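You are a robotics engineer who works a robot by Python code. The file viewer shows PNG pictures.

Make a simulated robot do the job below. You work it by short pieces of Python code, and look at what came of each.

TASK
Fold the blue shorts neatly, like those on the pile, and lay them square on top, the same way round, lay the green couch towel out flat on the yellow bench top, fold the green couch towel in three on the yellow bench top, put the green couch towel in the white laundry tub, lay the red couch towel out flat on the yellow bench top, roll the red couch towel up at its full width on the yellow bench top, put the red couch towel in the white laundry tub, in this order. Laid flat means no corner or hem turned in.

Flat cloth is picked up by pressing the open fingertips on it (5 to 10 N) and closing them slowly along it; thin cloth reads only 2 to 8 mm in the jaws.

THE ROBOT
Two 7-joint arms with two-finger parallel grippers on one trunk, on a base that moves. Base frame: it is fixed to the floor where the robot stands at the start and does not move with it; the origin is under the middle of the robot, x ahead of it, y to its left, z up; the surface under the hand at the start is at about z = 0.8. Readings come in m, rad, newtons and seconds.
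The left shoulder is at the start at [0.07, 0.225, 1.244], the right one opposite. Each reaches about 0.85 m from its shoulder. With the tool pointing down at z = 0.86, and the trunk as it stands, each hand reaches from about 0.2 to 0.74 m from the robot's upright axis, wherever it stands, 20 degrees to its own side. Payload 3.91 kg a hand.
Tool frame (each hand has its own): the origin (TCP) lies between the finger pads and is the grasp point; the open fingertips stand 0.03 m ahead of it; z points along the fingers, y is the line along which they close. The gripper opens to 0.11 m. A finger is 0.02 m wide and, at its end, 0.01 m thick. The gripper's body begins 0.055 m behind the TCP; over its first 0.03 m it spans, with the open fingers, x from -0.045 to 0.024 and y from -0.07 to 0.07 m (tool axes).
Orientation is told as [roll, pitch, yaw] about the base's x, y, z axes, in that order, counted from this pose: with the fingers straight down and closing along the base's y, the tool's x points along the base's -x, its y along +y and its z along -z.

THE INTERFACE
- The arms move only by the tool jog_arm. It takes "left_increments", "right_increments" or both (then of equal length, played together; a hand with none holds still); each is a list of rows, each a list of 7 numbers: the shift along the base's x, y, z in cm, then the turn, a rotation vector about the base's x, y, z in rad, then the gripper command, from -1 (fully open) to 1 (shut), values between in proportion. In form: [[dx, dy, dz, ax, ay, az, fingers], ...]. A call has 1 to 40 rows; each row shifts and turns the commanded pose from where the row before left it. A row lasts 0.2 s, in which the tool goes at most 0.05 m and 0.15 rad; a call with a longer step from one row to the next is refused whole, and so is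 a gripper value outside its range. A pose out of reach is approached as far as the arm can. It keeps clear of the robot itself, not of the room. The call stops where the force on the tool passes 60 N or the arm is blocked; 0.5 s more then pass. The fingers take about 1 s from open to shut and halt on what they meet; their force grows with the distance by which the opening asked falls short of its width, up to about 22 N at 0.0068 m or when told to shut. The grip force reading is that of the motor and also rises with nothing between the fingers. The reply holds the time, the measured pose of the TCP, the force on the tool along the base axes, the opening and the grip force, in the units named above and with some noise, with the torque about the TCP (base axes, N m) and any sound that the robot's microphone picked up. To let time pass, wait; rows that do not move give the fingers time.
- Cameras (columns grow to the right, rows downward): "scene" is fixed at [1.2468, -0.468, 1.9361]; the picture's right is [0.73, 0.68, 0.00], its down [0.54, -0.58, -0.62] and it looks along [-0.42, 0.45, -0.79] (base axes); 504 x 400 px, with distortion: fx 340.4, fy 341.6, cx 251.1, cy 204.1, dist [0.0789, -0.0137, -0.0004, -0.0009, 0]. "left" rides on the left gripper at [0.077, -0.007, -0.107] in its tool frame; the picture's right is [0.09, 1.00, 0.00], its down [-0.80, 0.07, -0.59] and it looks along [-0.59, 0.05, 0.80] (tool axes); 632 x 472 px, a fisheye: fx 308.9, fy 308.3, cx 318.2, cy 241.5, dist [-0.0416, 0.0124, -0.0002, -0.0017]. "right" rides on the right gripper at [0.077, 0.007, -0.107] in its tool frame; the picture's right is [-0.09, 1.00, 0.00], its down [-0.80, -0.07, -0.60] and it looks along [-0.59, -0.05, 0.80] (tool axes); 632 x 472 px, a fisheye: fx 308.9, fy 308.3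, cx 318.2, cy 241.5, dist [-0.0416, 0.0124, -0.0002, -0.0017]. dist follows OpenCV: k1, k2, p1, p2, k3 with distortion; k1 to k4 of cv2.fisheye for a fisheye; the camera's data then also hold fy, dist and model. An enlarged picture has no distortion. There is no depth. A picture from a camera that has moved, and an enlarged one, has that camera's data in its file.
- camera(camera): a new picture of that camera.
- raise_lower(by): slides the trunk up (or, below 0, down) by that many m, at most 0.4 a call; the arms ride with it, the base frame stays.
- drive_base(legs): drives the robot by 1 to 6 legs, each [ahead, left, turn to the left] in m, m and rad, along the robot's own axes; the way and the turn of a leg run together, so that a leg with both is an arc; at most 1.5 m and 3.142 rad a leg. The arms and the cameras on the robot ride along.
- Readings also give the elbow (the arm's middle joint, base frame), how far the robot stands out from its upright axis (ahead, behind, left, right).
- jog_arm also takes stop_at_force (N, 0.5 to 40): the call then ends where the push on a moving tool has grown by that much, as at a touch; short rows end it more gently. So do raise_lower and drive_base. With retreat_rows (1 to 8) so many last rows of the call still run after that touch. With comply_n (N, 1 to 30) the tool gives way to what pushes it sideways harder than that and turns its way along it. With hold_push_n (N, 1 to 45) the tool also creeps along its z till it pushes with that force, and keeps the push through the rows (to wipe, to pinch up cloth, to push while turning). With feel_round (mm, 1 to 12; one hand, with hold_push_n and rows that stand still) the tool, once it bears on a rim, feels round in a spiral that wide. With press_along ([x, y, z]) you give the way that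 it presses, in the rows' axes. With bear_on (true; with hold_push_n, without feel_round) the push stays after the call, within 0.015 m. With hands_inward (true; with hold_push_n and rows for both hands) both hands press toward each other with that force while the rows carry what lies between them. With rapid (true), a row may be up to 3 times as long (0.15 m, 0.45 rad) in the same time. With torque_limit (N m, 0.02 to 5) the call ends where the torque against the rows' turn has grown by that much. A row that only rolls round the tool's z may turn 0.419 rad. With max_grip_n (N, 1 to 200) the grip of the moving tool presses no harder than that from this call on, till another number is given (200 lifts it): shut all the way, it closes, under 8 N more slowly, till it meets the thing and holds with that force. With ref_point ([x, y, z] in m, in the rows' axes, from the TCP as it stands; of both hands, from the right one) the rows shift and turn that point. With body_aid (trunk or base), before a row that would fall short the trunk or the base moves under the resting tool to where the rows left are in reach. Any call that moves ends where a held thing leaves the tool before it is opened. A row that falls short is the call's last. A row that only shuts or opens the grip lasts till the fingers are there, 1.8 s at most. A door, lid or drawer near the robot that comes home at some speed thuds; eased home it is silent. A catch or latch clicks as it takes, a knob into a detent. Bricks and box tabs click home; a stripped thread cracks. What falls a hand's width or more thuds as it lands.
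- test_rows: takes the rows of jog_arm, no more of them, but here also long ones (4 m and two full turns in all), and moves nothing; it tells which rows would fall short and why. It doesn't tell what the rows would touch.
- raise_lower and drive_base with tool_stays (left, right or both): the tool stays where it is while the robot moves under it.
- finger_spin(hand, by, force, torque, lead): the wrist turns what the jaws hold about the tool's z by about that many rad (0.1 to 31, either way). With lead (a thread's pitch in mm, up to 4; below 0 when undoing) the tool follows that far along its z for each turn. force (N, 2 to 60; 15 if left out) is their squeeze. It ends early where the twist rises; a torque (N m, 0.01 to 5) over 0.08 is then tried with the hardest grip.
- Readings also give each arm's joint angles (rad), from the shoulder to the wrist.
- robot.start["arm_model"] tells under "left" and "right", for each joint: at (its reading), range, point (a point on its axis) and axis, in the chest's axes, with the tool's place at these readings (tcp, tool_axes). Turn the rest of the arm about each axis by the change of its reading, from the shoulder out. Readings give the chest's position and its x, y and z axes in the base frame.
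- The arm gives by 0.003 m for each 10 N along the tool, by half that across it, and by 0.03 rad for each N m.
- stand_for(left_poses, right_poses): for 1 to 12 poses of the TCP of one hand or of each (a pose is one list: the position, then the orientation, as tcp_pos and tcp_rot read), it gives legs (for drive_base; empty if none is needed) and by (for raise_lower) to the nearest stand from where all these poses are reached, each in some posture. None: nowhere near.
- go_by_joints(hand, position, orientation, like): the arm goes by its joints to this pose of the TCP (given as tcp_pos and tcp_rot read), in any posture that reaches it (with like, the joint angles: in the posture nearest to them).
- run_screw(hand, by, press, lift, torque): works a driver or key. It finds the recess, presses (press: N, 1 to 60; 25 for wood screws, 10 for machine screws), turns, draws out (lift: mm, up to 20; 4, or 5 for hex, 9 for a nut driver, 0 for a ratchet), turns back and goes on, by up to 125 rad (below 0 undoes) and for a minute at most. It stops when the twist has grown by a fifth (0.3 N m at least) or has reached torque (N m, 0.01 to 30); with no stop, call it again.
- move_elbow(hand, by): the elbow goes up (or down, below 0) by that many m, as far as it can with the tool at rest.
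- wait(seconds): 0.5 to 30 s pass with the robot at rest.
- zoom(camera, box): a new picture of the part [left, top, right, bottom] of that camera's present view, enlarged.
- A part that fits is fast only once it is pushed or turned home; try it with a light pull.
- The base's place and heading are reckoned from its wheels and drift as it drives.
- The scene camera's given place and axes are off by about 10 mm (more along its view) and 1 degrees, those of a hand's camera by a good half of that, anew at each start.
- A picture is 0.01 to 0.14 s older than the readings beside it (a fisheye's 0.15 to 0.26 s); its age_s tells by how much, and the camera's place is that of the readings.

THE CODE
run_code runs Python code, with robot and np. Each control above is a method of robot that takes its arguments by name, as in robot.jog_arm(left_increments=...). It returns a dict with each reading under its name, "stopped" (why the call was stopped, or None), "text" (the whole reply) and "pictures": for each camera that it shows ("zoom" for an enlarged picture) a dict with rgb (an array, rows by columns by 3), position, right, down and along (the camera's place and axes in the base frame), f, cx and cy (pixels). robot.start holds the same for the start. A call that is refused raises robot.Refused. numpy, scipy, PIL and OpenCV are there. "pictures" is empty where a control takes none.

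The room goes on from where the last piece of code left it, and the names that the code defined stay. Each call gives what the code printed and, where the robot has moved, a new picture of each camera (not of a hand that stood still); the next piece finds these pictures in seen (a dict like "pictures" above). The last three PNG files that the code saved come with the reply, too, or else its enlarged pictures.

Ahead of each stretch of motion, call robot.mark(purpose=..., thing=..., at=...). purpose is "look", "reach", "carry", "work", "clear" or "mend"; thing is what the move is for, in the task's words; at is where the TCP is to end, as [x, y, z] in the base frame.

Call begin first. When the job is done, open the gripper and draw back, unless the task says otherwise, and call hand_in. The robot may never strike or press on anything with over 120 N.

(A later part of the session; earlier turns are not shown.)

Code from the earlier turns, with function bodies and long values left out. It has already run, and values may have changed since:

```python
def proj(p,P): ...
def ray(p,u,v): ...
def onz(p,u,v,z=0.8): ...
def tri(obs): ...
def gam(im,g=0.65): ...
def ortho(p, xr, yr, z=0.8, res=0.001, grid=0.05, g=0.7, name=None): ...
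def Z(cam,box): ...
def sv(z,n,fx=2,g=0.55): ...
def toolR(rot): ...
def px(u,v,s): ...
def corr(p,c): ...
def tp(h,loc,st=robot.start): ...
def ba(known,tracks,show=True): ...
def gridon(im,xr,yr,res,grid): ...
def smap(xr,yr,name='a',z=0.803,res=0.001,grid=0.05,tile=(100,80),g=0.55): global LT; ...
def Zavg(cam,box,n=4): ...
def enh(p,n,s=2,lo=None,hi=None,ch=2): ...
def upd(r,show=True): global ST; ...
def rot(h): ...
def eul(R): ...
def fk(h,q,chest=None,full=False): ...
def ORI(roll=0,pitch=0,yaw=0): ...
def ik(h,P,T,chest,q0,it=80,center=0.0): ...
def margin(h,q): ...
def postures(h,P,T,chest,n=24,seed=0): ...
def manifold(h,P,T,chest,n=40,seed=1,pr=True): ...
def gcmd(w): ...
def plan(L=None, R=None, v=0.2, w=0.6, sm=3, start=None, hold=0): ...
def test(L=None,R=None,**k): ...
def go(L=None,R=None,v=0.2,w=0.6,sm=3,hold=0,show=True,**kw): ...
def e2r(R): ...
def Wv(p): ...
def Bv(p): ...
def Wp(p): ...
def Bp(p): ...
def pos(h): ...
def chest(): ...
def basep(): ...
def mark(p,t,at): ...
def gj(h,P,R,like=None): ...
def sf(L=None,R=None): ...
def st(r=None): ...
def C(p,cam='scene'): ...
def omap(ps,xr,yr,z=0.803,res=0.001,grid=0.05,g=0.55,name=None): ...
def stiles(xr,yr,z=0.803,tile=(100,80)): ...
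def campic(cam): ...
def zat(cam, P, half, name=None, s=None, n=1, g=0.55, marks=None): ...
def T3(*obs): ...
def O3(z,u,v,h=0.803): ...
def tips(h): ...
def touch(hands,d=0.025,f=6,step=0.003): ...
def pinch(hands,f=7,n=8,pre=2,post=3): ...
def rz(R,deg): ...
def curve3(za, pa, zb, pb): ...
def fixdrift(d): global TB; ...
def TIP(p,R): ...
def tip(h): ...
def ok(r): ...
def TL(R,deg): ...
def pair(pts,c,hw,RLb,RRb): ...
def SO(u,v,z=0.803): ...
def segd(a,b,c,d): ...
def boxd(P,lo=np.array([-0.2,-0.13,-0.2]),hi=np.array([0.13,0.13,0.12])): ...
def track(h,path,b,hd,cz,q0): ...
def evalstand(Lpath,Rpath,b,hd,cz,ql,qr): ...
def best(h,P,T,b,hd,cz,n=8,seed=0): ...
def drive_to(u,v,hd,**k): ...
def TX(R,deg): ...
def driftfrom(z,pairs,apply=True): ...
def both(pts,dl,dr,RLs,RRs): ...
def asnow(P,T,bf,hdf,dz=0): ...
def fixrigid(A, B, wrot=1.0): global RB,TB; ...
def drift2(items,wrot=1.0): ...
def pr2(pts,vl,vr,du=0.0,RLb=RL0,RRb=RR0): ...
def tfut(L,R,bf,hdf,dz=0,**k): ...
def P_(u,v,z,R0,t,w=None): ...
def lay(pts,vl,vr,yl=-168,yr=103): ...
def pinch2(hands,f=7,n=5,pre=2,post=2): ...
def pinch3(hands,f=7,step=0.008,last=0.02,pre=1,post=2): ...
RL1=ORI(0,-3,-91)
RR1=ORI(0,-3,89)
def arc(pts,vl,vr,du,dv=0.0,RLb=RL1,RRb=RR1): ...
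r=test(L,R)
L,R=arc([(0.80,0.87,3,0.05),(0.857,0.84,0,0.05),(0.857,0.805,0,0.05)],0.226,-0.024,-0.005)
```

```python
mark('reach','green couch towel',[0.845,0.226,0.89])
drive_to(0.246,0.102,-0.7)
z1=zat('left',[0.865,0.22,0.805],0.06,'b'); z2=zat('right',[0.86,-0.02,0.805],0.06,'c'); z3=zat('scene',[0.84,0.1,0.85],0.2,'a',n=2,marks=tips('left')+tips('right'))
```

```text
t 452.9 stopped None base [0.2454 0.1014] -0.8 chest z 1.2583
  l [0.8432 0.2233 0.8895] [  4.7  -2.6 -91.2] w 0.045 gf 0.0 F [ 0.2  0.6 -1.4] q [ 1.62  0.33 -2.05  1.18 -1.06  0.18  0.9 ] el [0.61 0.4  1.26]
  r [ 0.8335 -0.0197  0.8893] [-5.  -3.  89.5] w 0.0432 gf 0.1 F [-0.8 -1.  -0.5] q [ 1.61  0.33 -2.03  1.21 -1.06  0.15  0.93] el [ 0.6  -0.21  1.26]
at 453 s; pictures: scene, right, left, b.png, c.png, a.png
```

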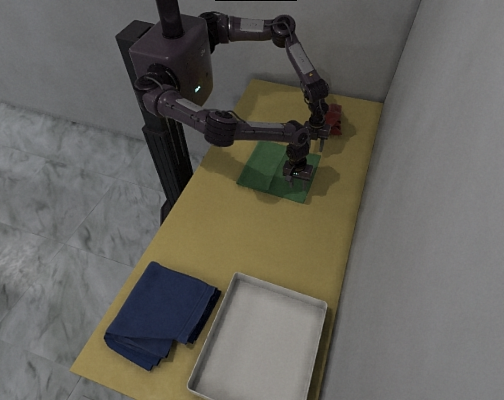

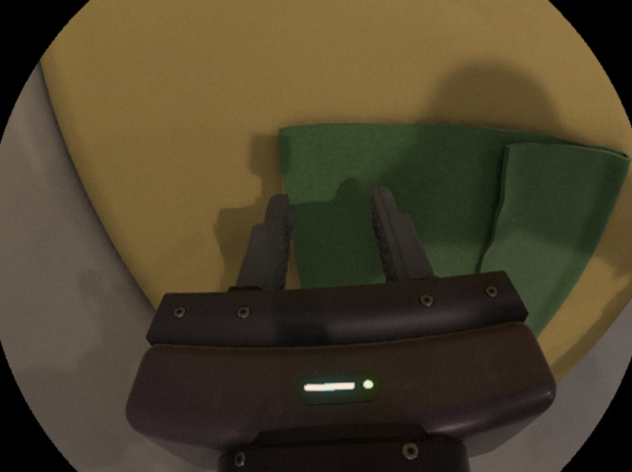

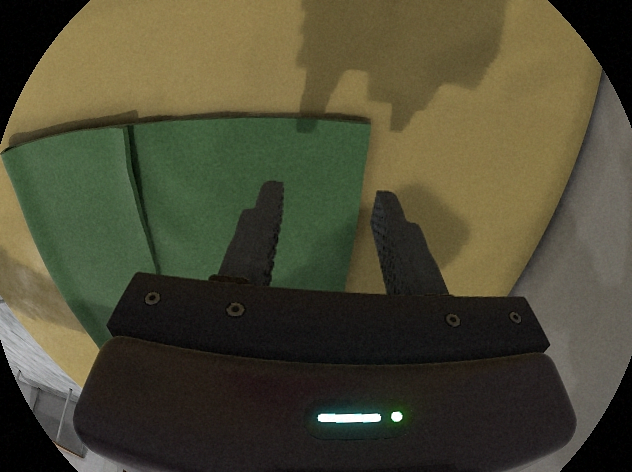

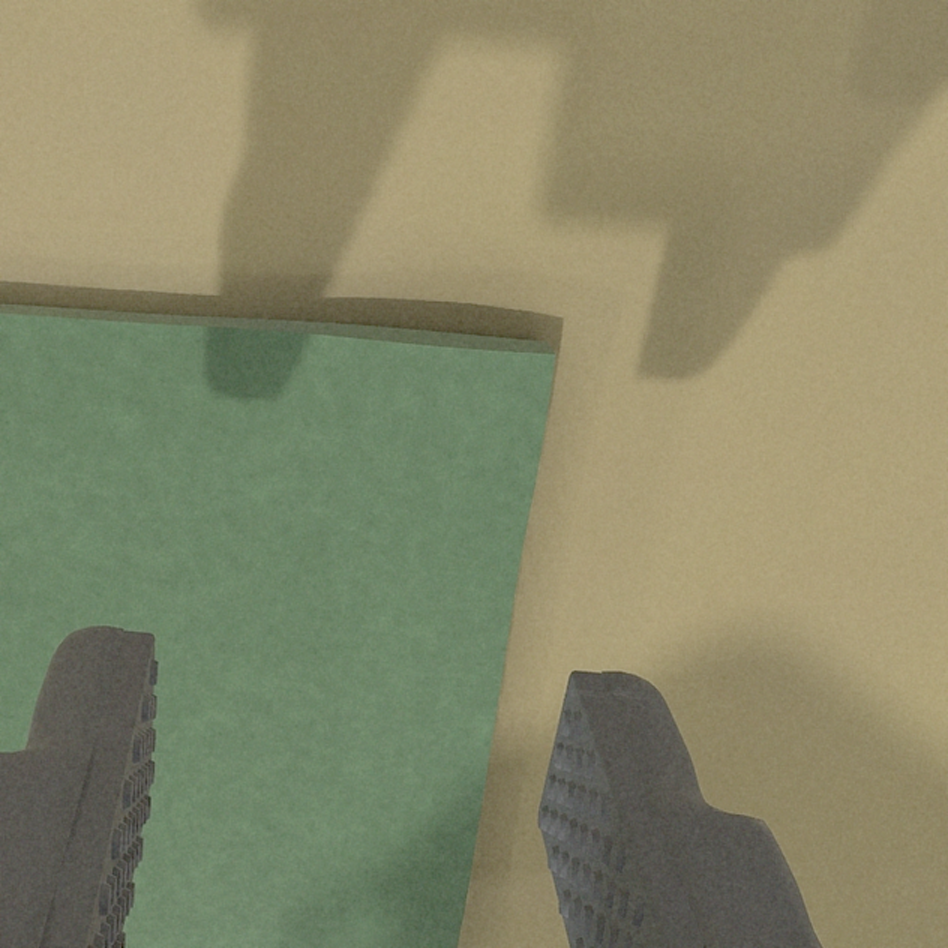

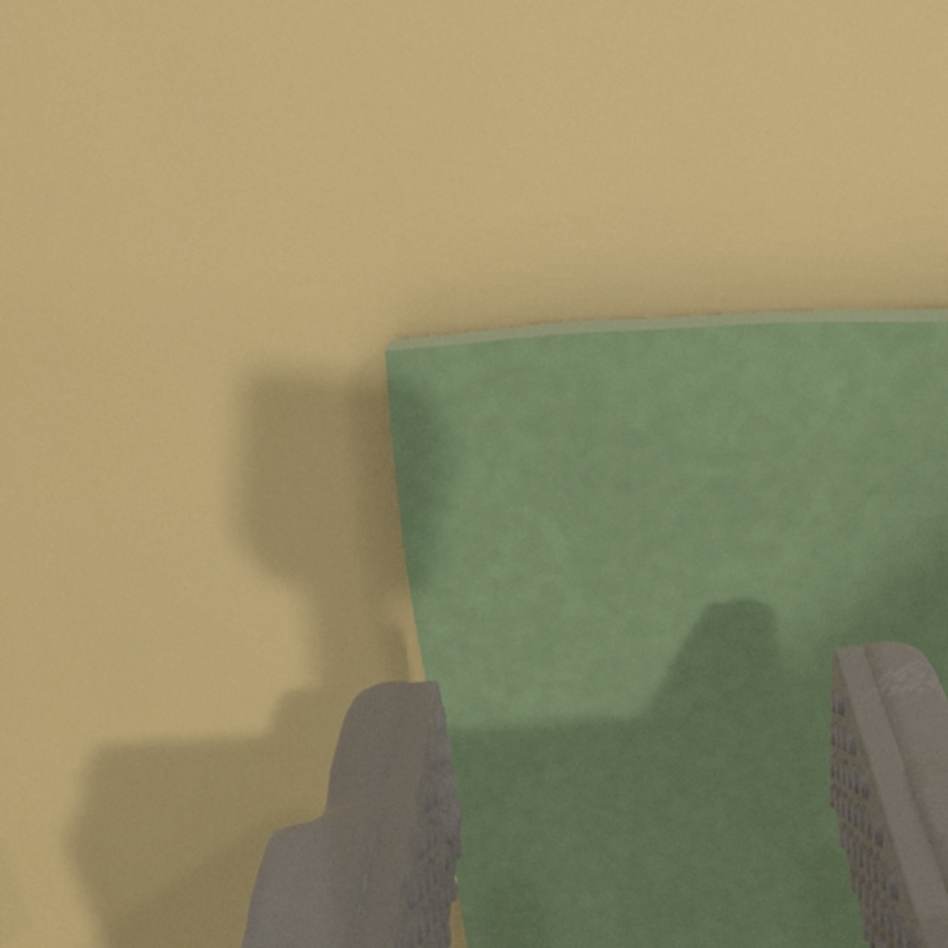

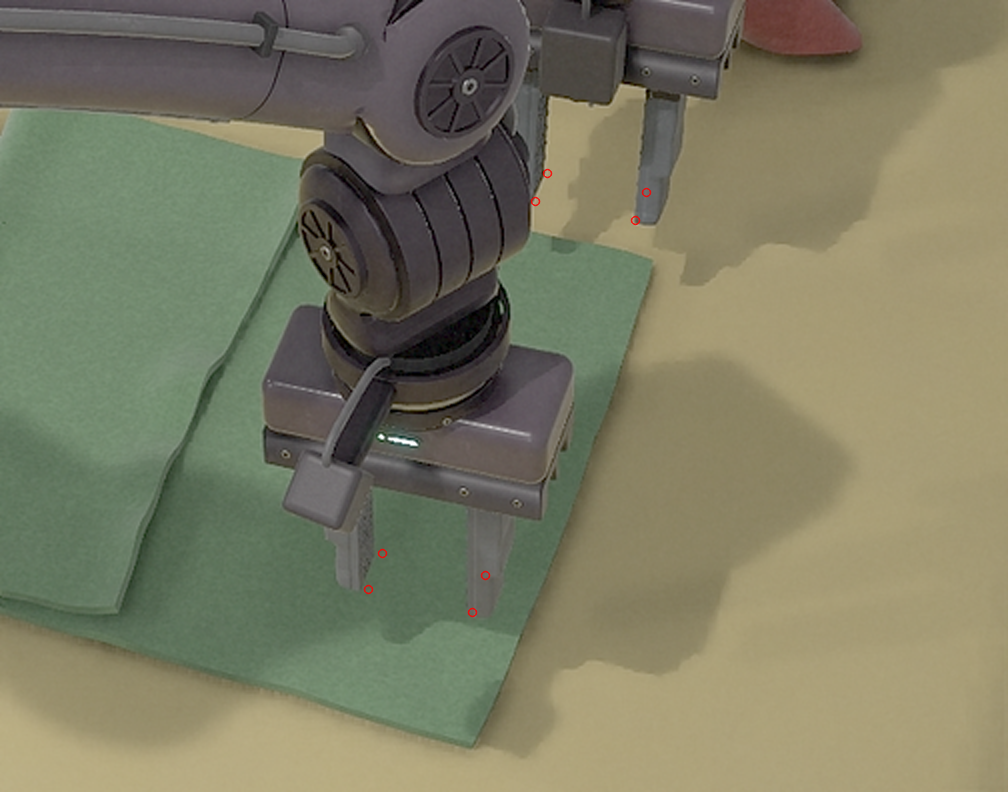

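```python
cl=O3(z1,555,353,0.807); cr=O3(z2,386,352,0.8065); el=O3(z1,527,530,0.8065); er=O3(z2,402,530,0.8065); print(cl,cr,el,er)
uL=el[0]+0.005-0.025; uR=er[0]+0.005-0.025; vL=cl[1]-0.024; vR=cr[1]+0.024
L=[(TIP([uL,vL,0.835],RL1),RL1,0.05),(TIP([uL,vL,0.808],RL1),RL1,0.05)]
R=[(TIP([uR,vR,0.835],RR1),RR1,0.05),(TIP([uR,vR,0.808],RR1),RR1,0.05)]
mark('reach','green couch towel',L[-1][0])
go(L,R,v=[0.12,0.07],sm=2,show=False)
r=pinch3(['left','right'],pre=2)
print(tip('left'),tip('right'))
z1=zat('left',tip('left'),0.05,'b'); z2=zat('right',tip('right'),0.05,'c'); smap((0.45,0.95),(-0.15,0.35),'a',res=0.0006)
```

```text
[0.876  0.2478 0.807 ] [ 0.8701 -0.0471  0.8065] [0.8767 0.2226 0.8065] [ 0.8728 -0.022   0.8065]
t 457.5 stopped None base [0.2454 0.1014] -0.8 chest z 1.2584
  l [0.8565 0.2249 0.8333] [ -0.1  -3.2 -91. ] w 0.0107 gf 20.6 F [-1.2  0.4  6.7] q [ 1.47  0.16 -2.11  0.81 -1.04  0.34  0.76] el [0.61 0.35 1.22]
  r [ 0.8531 -0.0237  0.8334] [ 0.2 -3.2 89.1] w 0.0099 gf 21.7 F [-1.8 -0.9  7.6] q [ 1.47  0.14 -2.1   0.79 -1.05  0.34  0.77] el [ 0.61 -0.15  1.22]
  > left_mean force: [-1.35, 0.37, 5.41]
  > right_mean force: [-0.99, -0.77, 5.22]
  > left joints allow a turn about the tool's z of: [4.014, -2.793]
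  > right joints allow a turn about the tool's z of: [2.793, -4.014]
[0.8564 0.2232 0.8033] [ 0.853  -0.0221  0.8034]
at 458 s; pictures: scene, right, left, b.png, c.png, a.png
```

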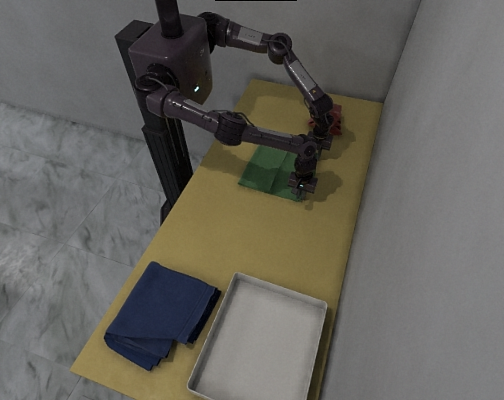

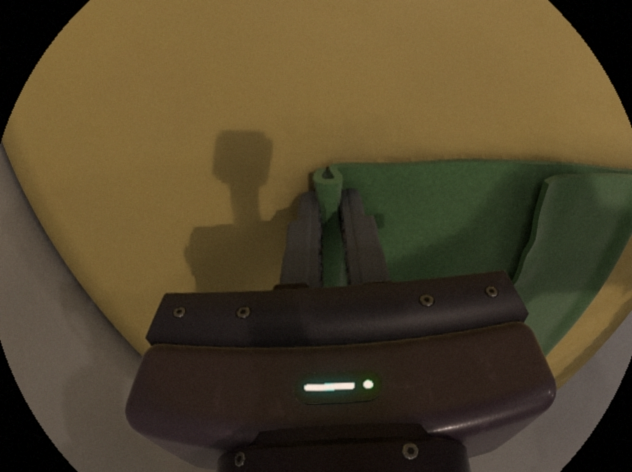

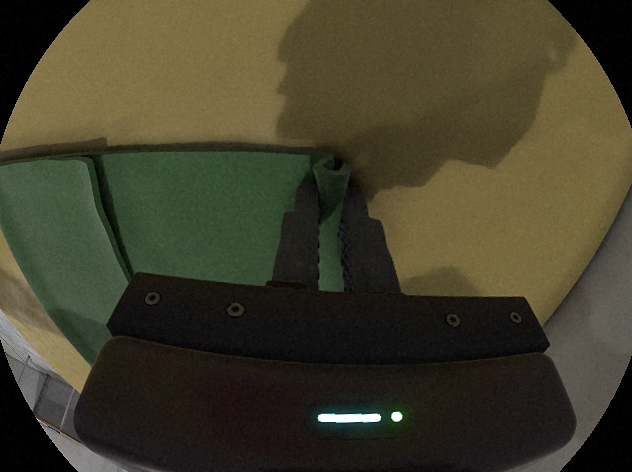

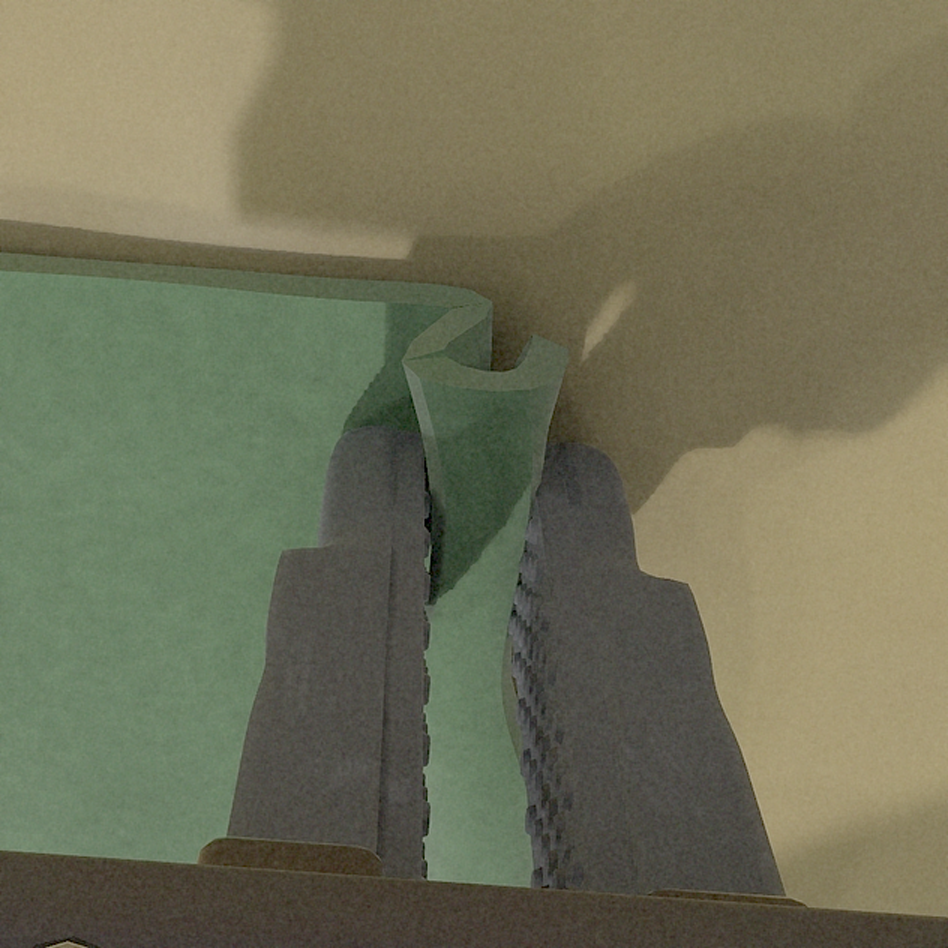

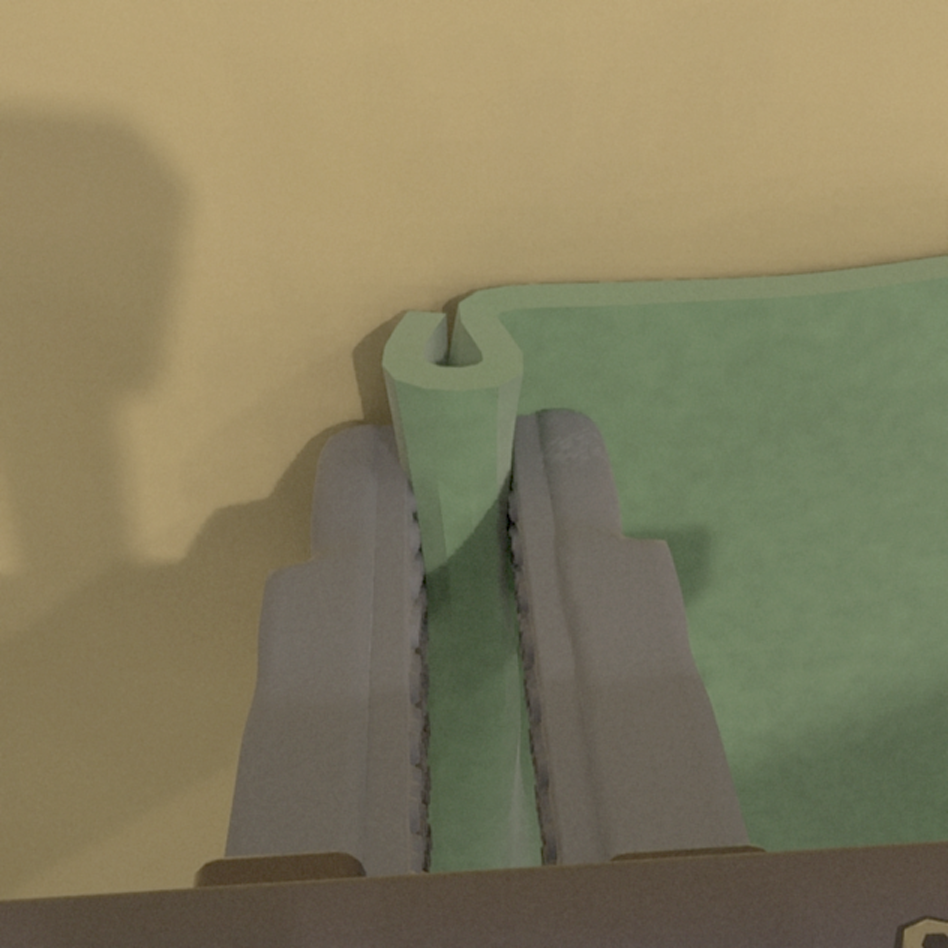

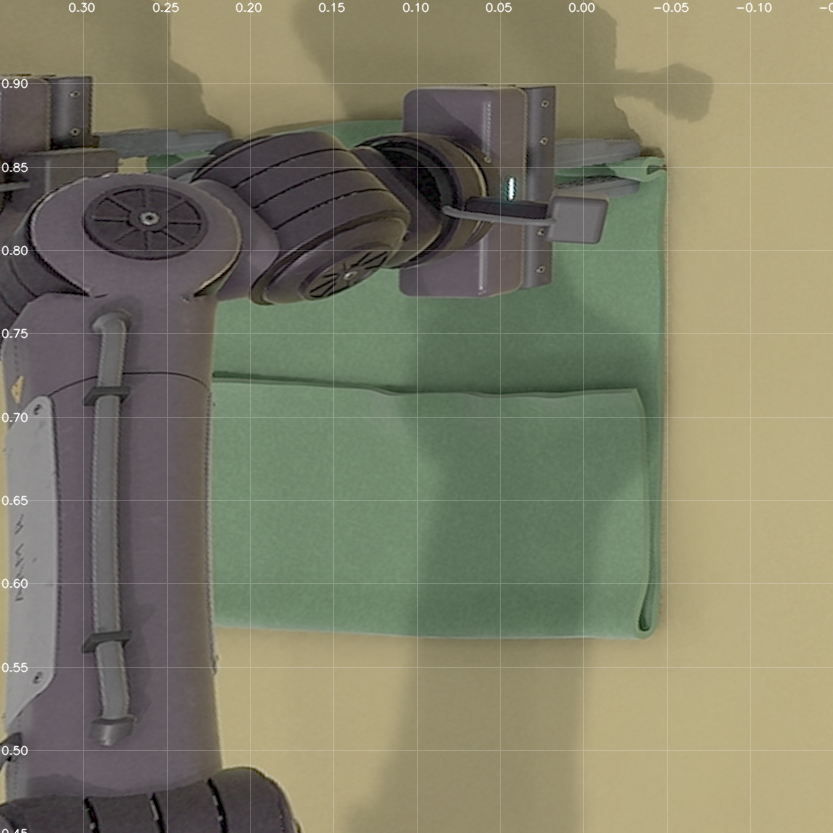

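```python
L,R=arc([(0.849,0.835,0),(0.81,0.885,3),(0.75,0.91,8),(0.69,0.893,14),(0.648,0.857,19),(0.630,0.824,22)],0.2232,-0.0221,-0.006,0.002)
r=test(L,R)
if ok(r):
    mark('work','green couch towel',L[-1][0])
    go(L,R,v=0.11)
    smap((0.45,0.95),(-0.15,0.35),'a',res=0.0006); z1=zat('left',tip('left')+[0.03,0,0],0.1,'b'); z2=zat('right',tip('right')+[0.03,0,0],0.1,'c')
```

```text
11 rows: every row is in reach
t 462.2 stopped None base [0.2454 0.1014] -0.8 chest z 1.2582
  l [0.6189 0.227  0.849 ] [ 22.2  -2.1 -91.9] w 0.0083 gf 20.9 F [ 1.  -0.8  0.4] q [ 1.52  0.68 -2.16  2.17 -0.91 -0.75  1.3 ] el [0.56 0.5  1.23]
  r [ 0.6126 -0.0222  0.8487] [-22.3  -2.9  89.9] w 0.0049 gf 21.8 F [-0.1 -0.1  1.6] q [ 1.5   0.67 -2.15  2.17 -0.92 -0.76  1.33] el [ 0.55 -0.3   1.23]
  > left joints allow a turn about the tool's z of: [4.538, -1.92]
  > right joints allow a turn about the tool's z of: [1.92, -4.538]
  miss {'left': [0.0, 0.3, -2.8], 'right': [-0.1, -0.5, -3.1]}
at 462 s; pictures: scene, right, left, a.png, b.png, c.png
```

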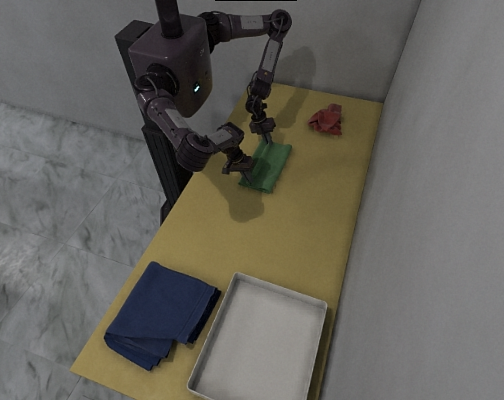

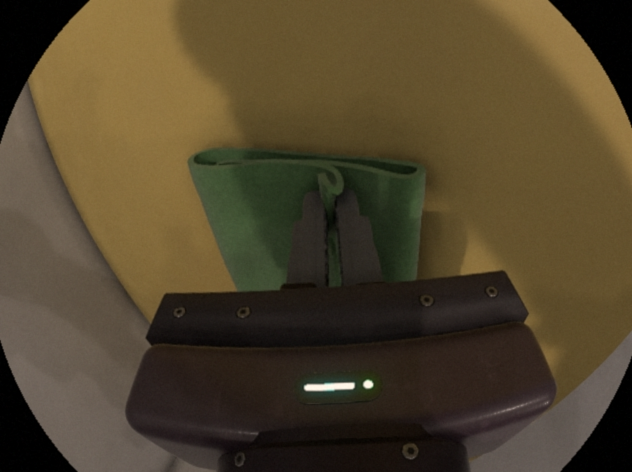

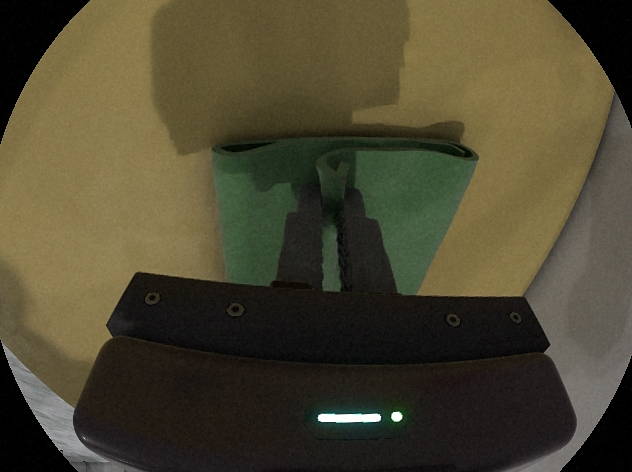

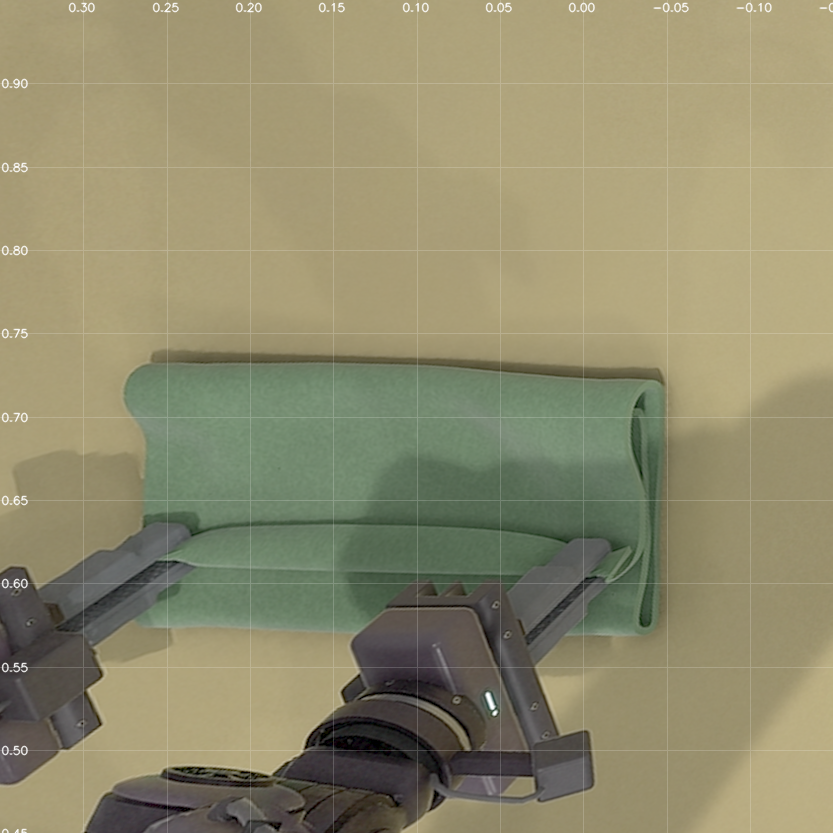

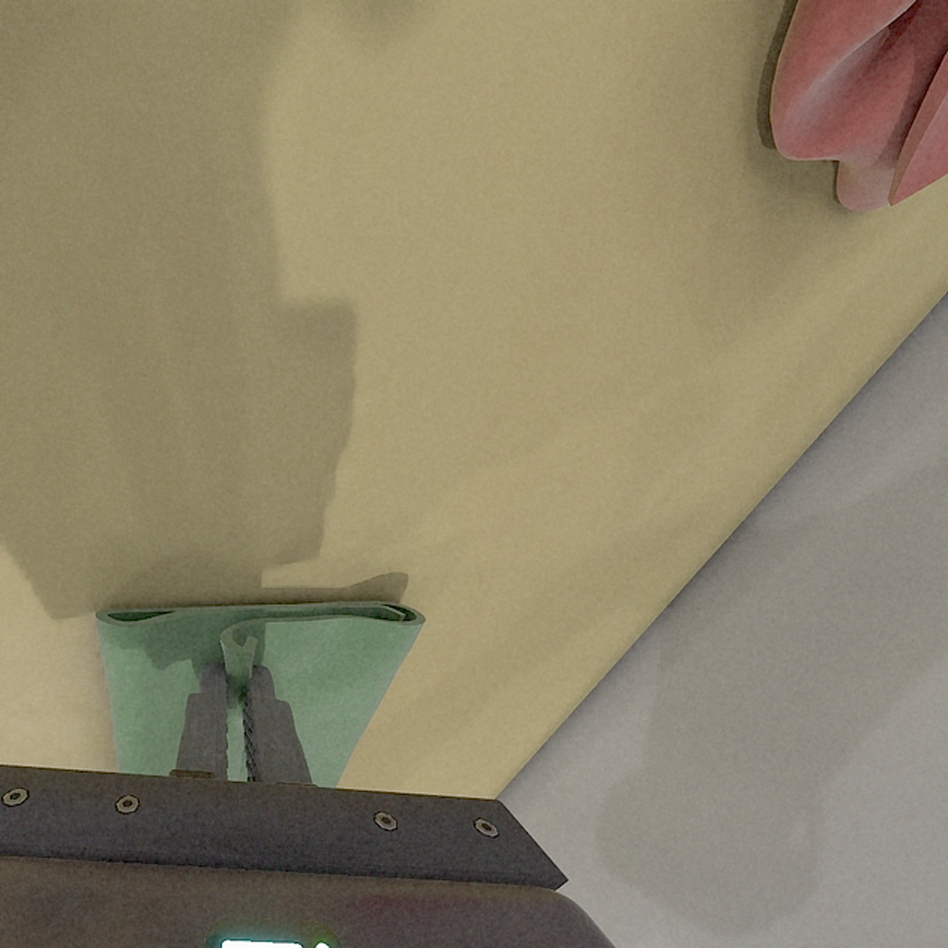

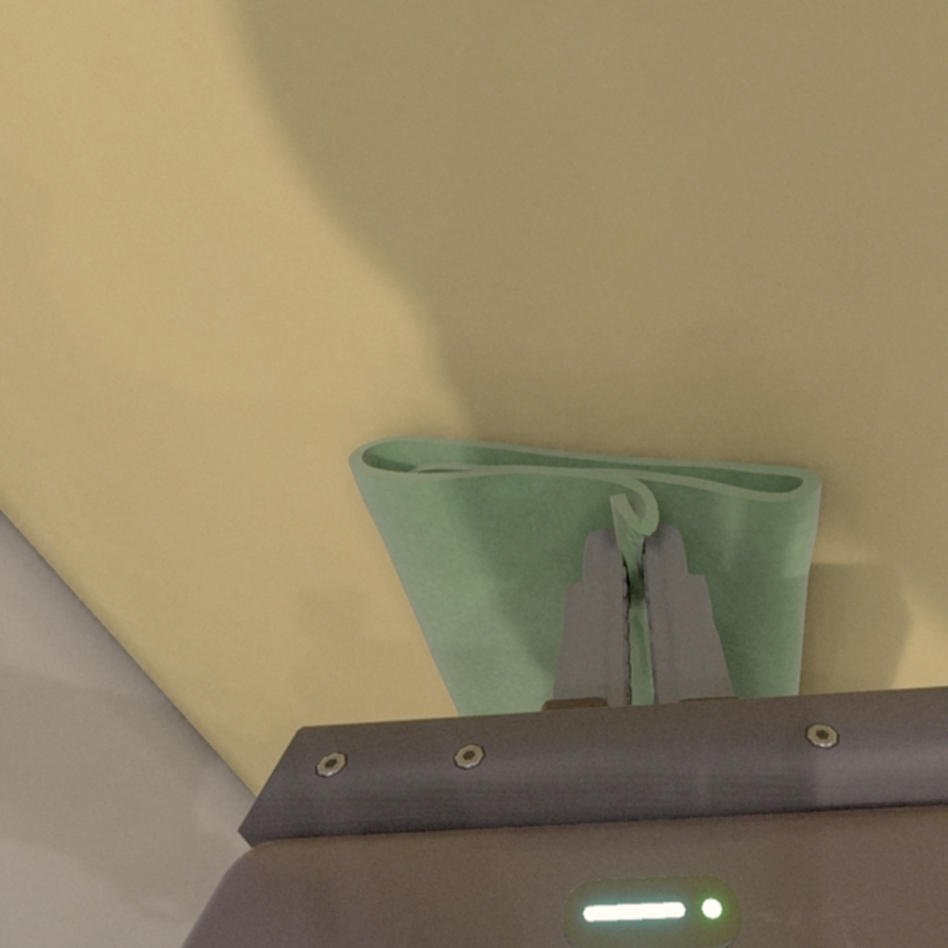

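```python
L,R=arc([(0.620,0.824,13,0.024),(0.607,0.8225,4,0.036),(0.562,0.824,0,0.036),(0.562,0.855,3,0.05),(0.59,0.885,6,0.06)],0.2252,-0.0201,-0.006)
r=test(L,R)
if ok(r):
    mark('clear','green couch towel',L[-1][0])
    go(L,R,v=[0.03,0.04,0.06,0.1,0.1],sm=2)
    smap((0.45,0.85),(-0.15,0.35),'a',res=0.0005,z=0.812); z1=zat('left',[0.63,0.21,0.81],0.08,'b'); z2=zat('right',[0.63,-0.0,0.81],0.08,'c')
```

```text
8 rows: every row is in reach
t 465.1 stopped None base [0.2454 0.1014] -0.8 chest z 1.2582
  l [0.5871 0.2267 0.915 ] [  6.   -2.8 -91.1] w 0.0608 gf 0.1 F [-1.4  0.8 -2.4] q [ 1.67  0.73 -2.    2.27 -1.18 -0.28  1.48] el [0.55 0.51 1.27]
  r [ 0.5818 -0.0215  0.9154] [-5.8 -3.2 89.4] w 0.0603 gf 0.1 F [-0.1 -0.3  0.6] q [ 1.67  0.7  -2.    2.27 -1.18 -0.27  1.51] el [ 0.55 -0.31  1.27]
  > left joints allow a turn about the tool's z of: [4.538, -1.571]
  > right joints allow a turn about the tool's z of: [1.571, -4.712]
  miss {'left': [0.2, -0.1, 0.2], 'right': [1.0, 0.2, 0.6]}
at 465 s; pictures: scene, right, left, a.png, b.png, c.png
```

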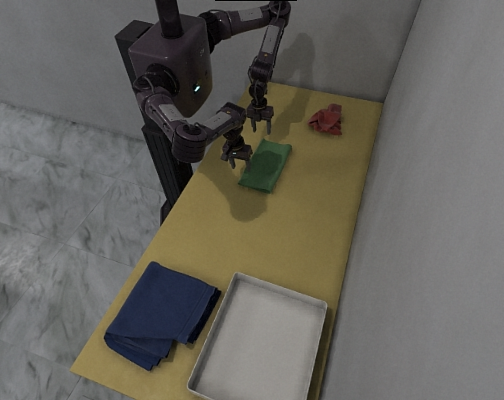

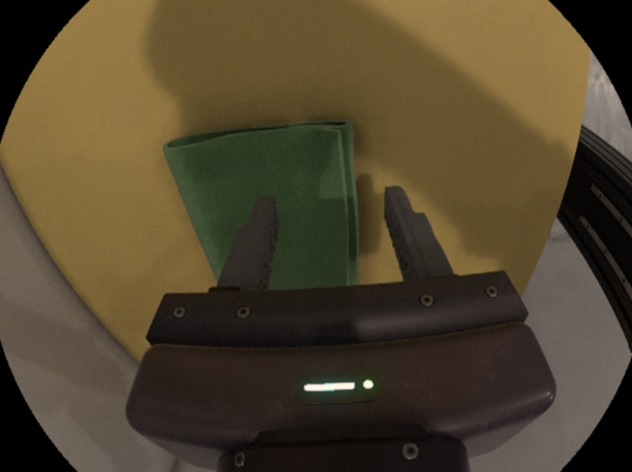

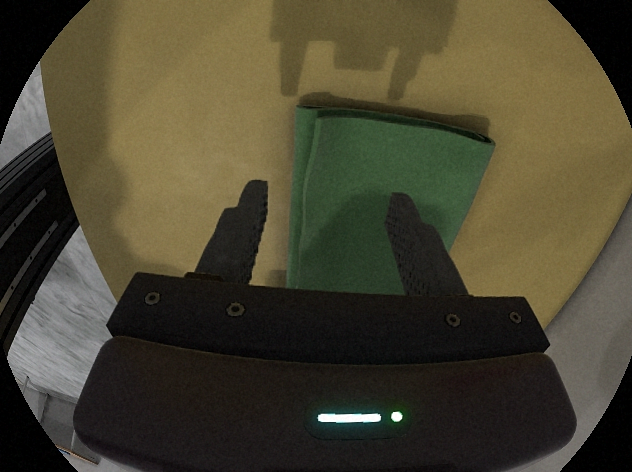

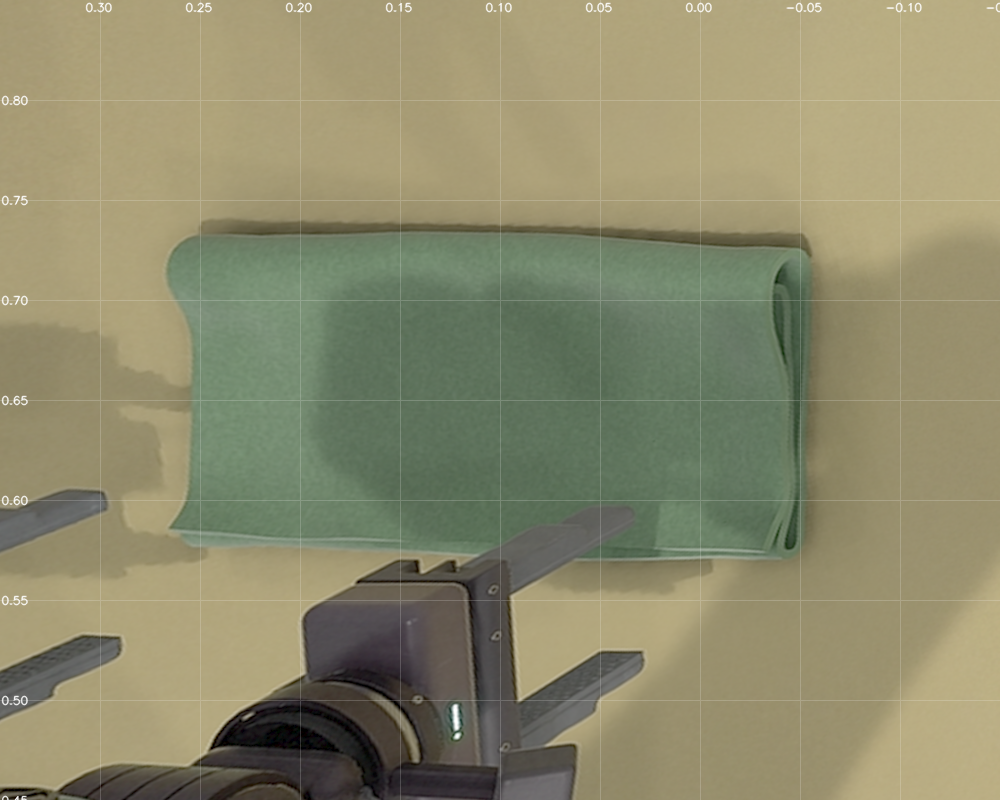

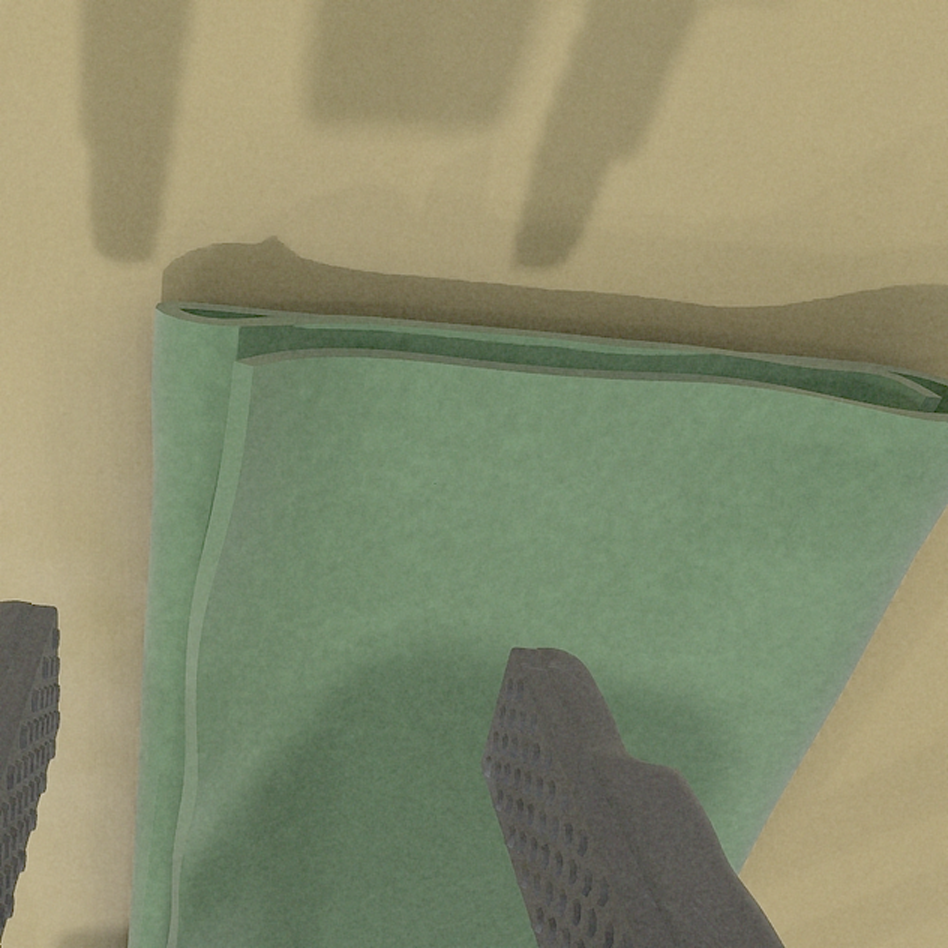

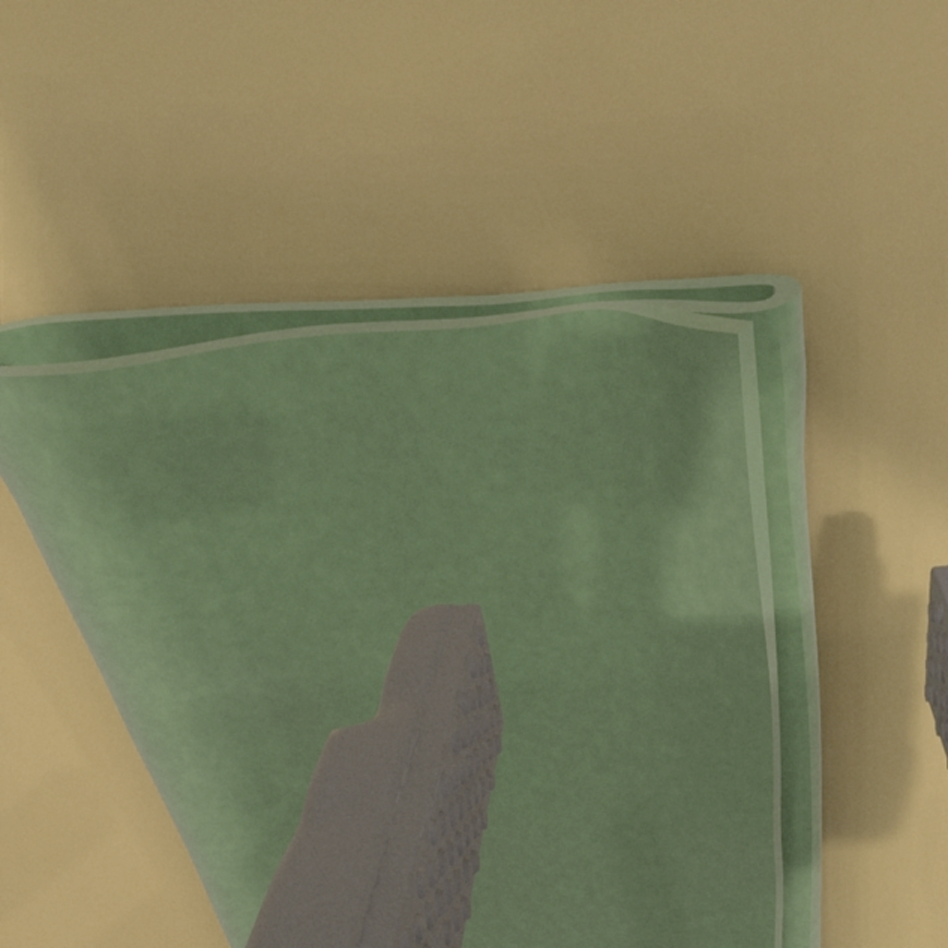

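```python
el=O3(z1,150,560,0.811); er=O3(z2,812,520,0.811); print(el,er)
upd(robot.wait(seconds=1.5),show=False)
uL=el[0]-0.005+0.029; uR=er[0]-0.005+0.029
aL=TL(RL1,6); aR=TL(RR1,6)
L=[(TIP([uL,0.212,0.845],aL),aL,0.058),(TIP([uL,0.212,0.813],aL),aL,0.058)]
R=[(TIP([uR,-0.008,0.845],aR),aR,0.058),(TIP([uR,-0.008,0.813],aR),aR,0.058)]
mark('reach','green couch towel',L[-1][0])
go(L,R,v=[0.12,0.07],sm=2,show=False)
r=pinch3(['left','right'],pre=3,last=0.028)
print(tip('left'),tip('right'))
z1=zat('left',tip('left'),0.06,'b'); z2=zat('right',tip('right'),0.06,'c'); z3=zat('scene',[0.63,0.05,0.82],0.16,'a',n=2)
```

```text
[0.5756 0.2076 0.811 ] [0.5714 0.0002 0.811 ]
t 473.7 stopped None base [0.2454 0.1014] -0.8 chest z 1.2581
  l [0.5983 0.2122 0.8382] [  6.3  -3.3 -91.2] w 0.0109 gf 20.8 F [ 2.3 -0.8  9. ] q [ 1.49  0.63 -2.08  2.07 -1.01 -0.41  1.34] el [0.57 0.49 1.23]
  r [ 0.5939 -0.0094  0.8386] [-6.6 -3.1 89.3] w 0.0101 gf 20.4 F [0.1 0.3 7.7] q [ 1.48  0.61 -2.06  2.07 -1.03 -0.42  1.37] el [ 0.56 -0.28  1.22]
  > left_mean force: [1.33, 0.35, 6.06]
  > right_mean force: [0.56, 0.1, 5.68]
  > left joints allow a turn about the tool's z of: [4.538, -1.745]
  > right joints allow a turn about the tool's z of: [1.745, -4.538]
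[0.6016 0.2104 0.8084] [ 0.5974 -0.0079  0.8088]
at 474 s; pictures: scene, right, left, b.png, c.png, a.png
```

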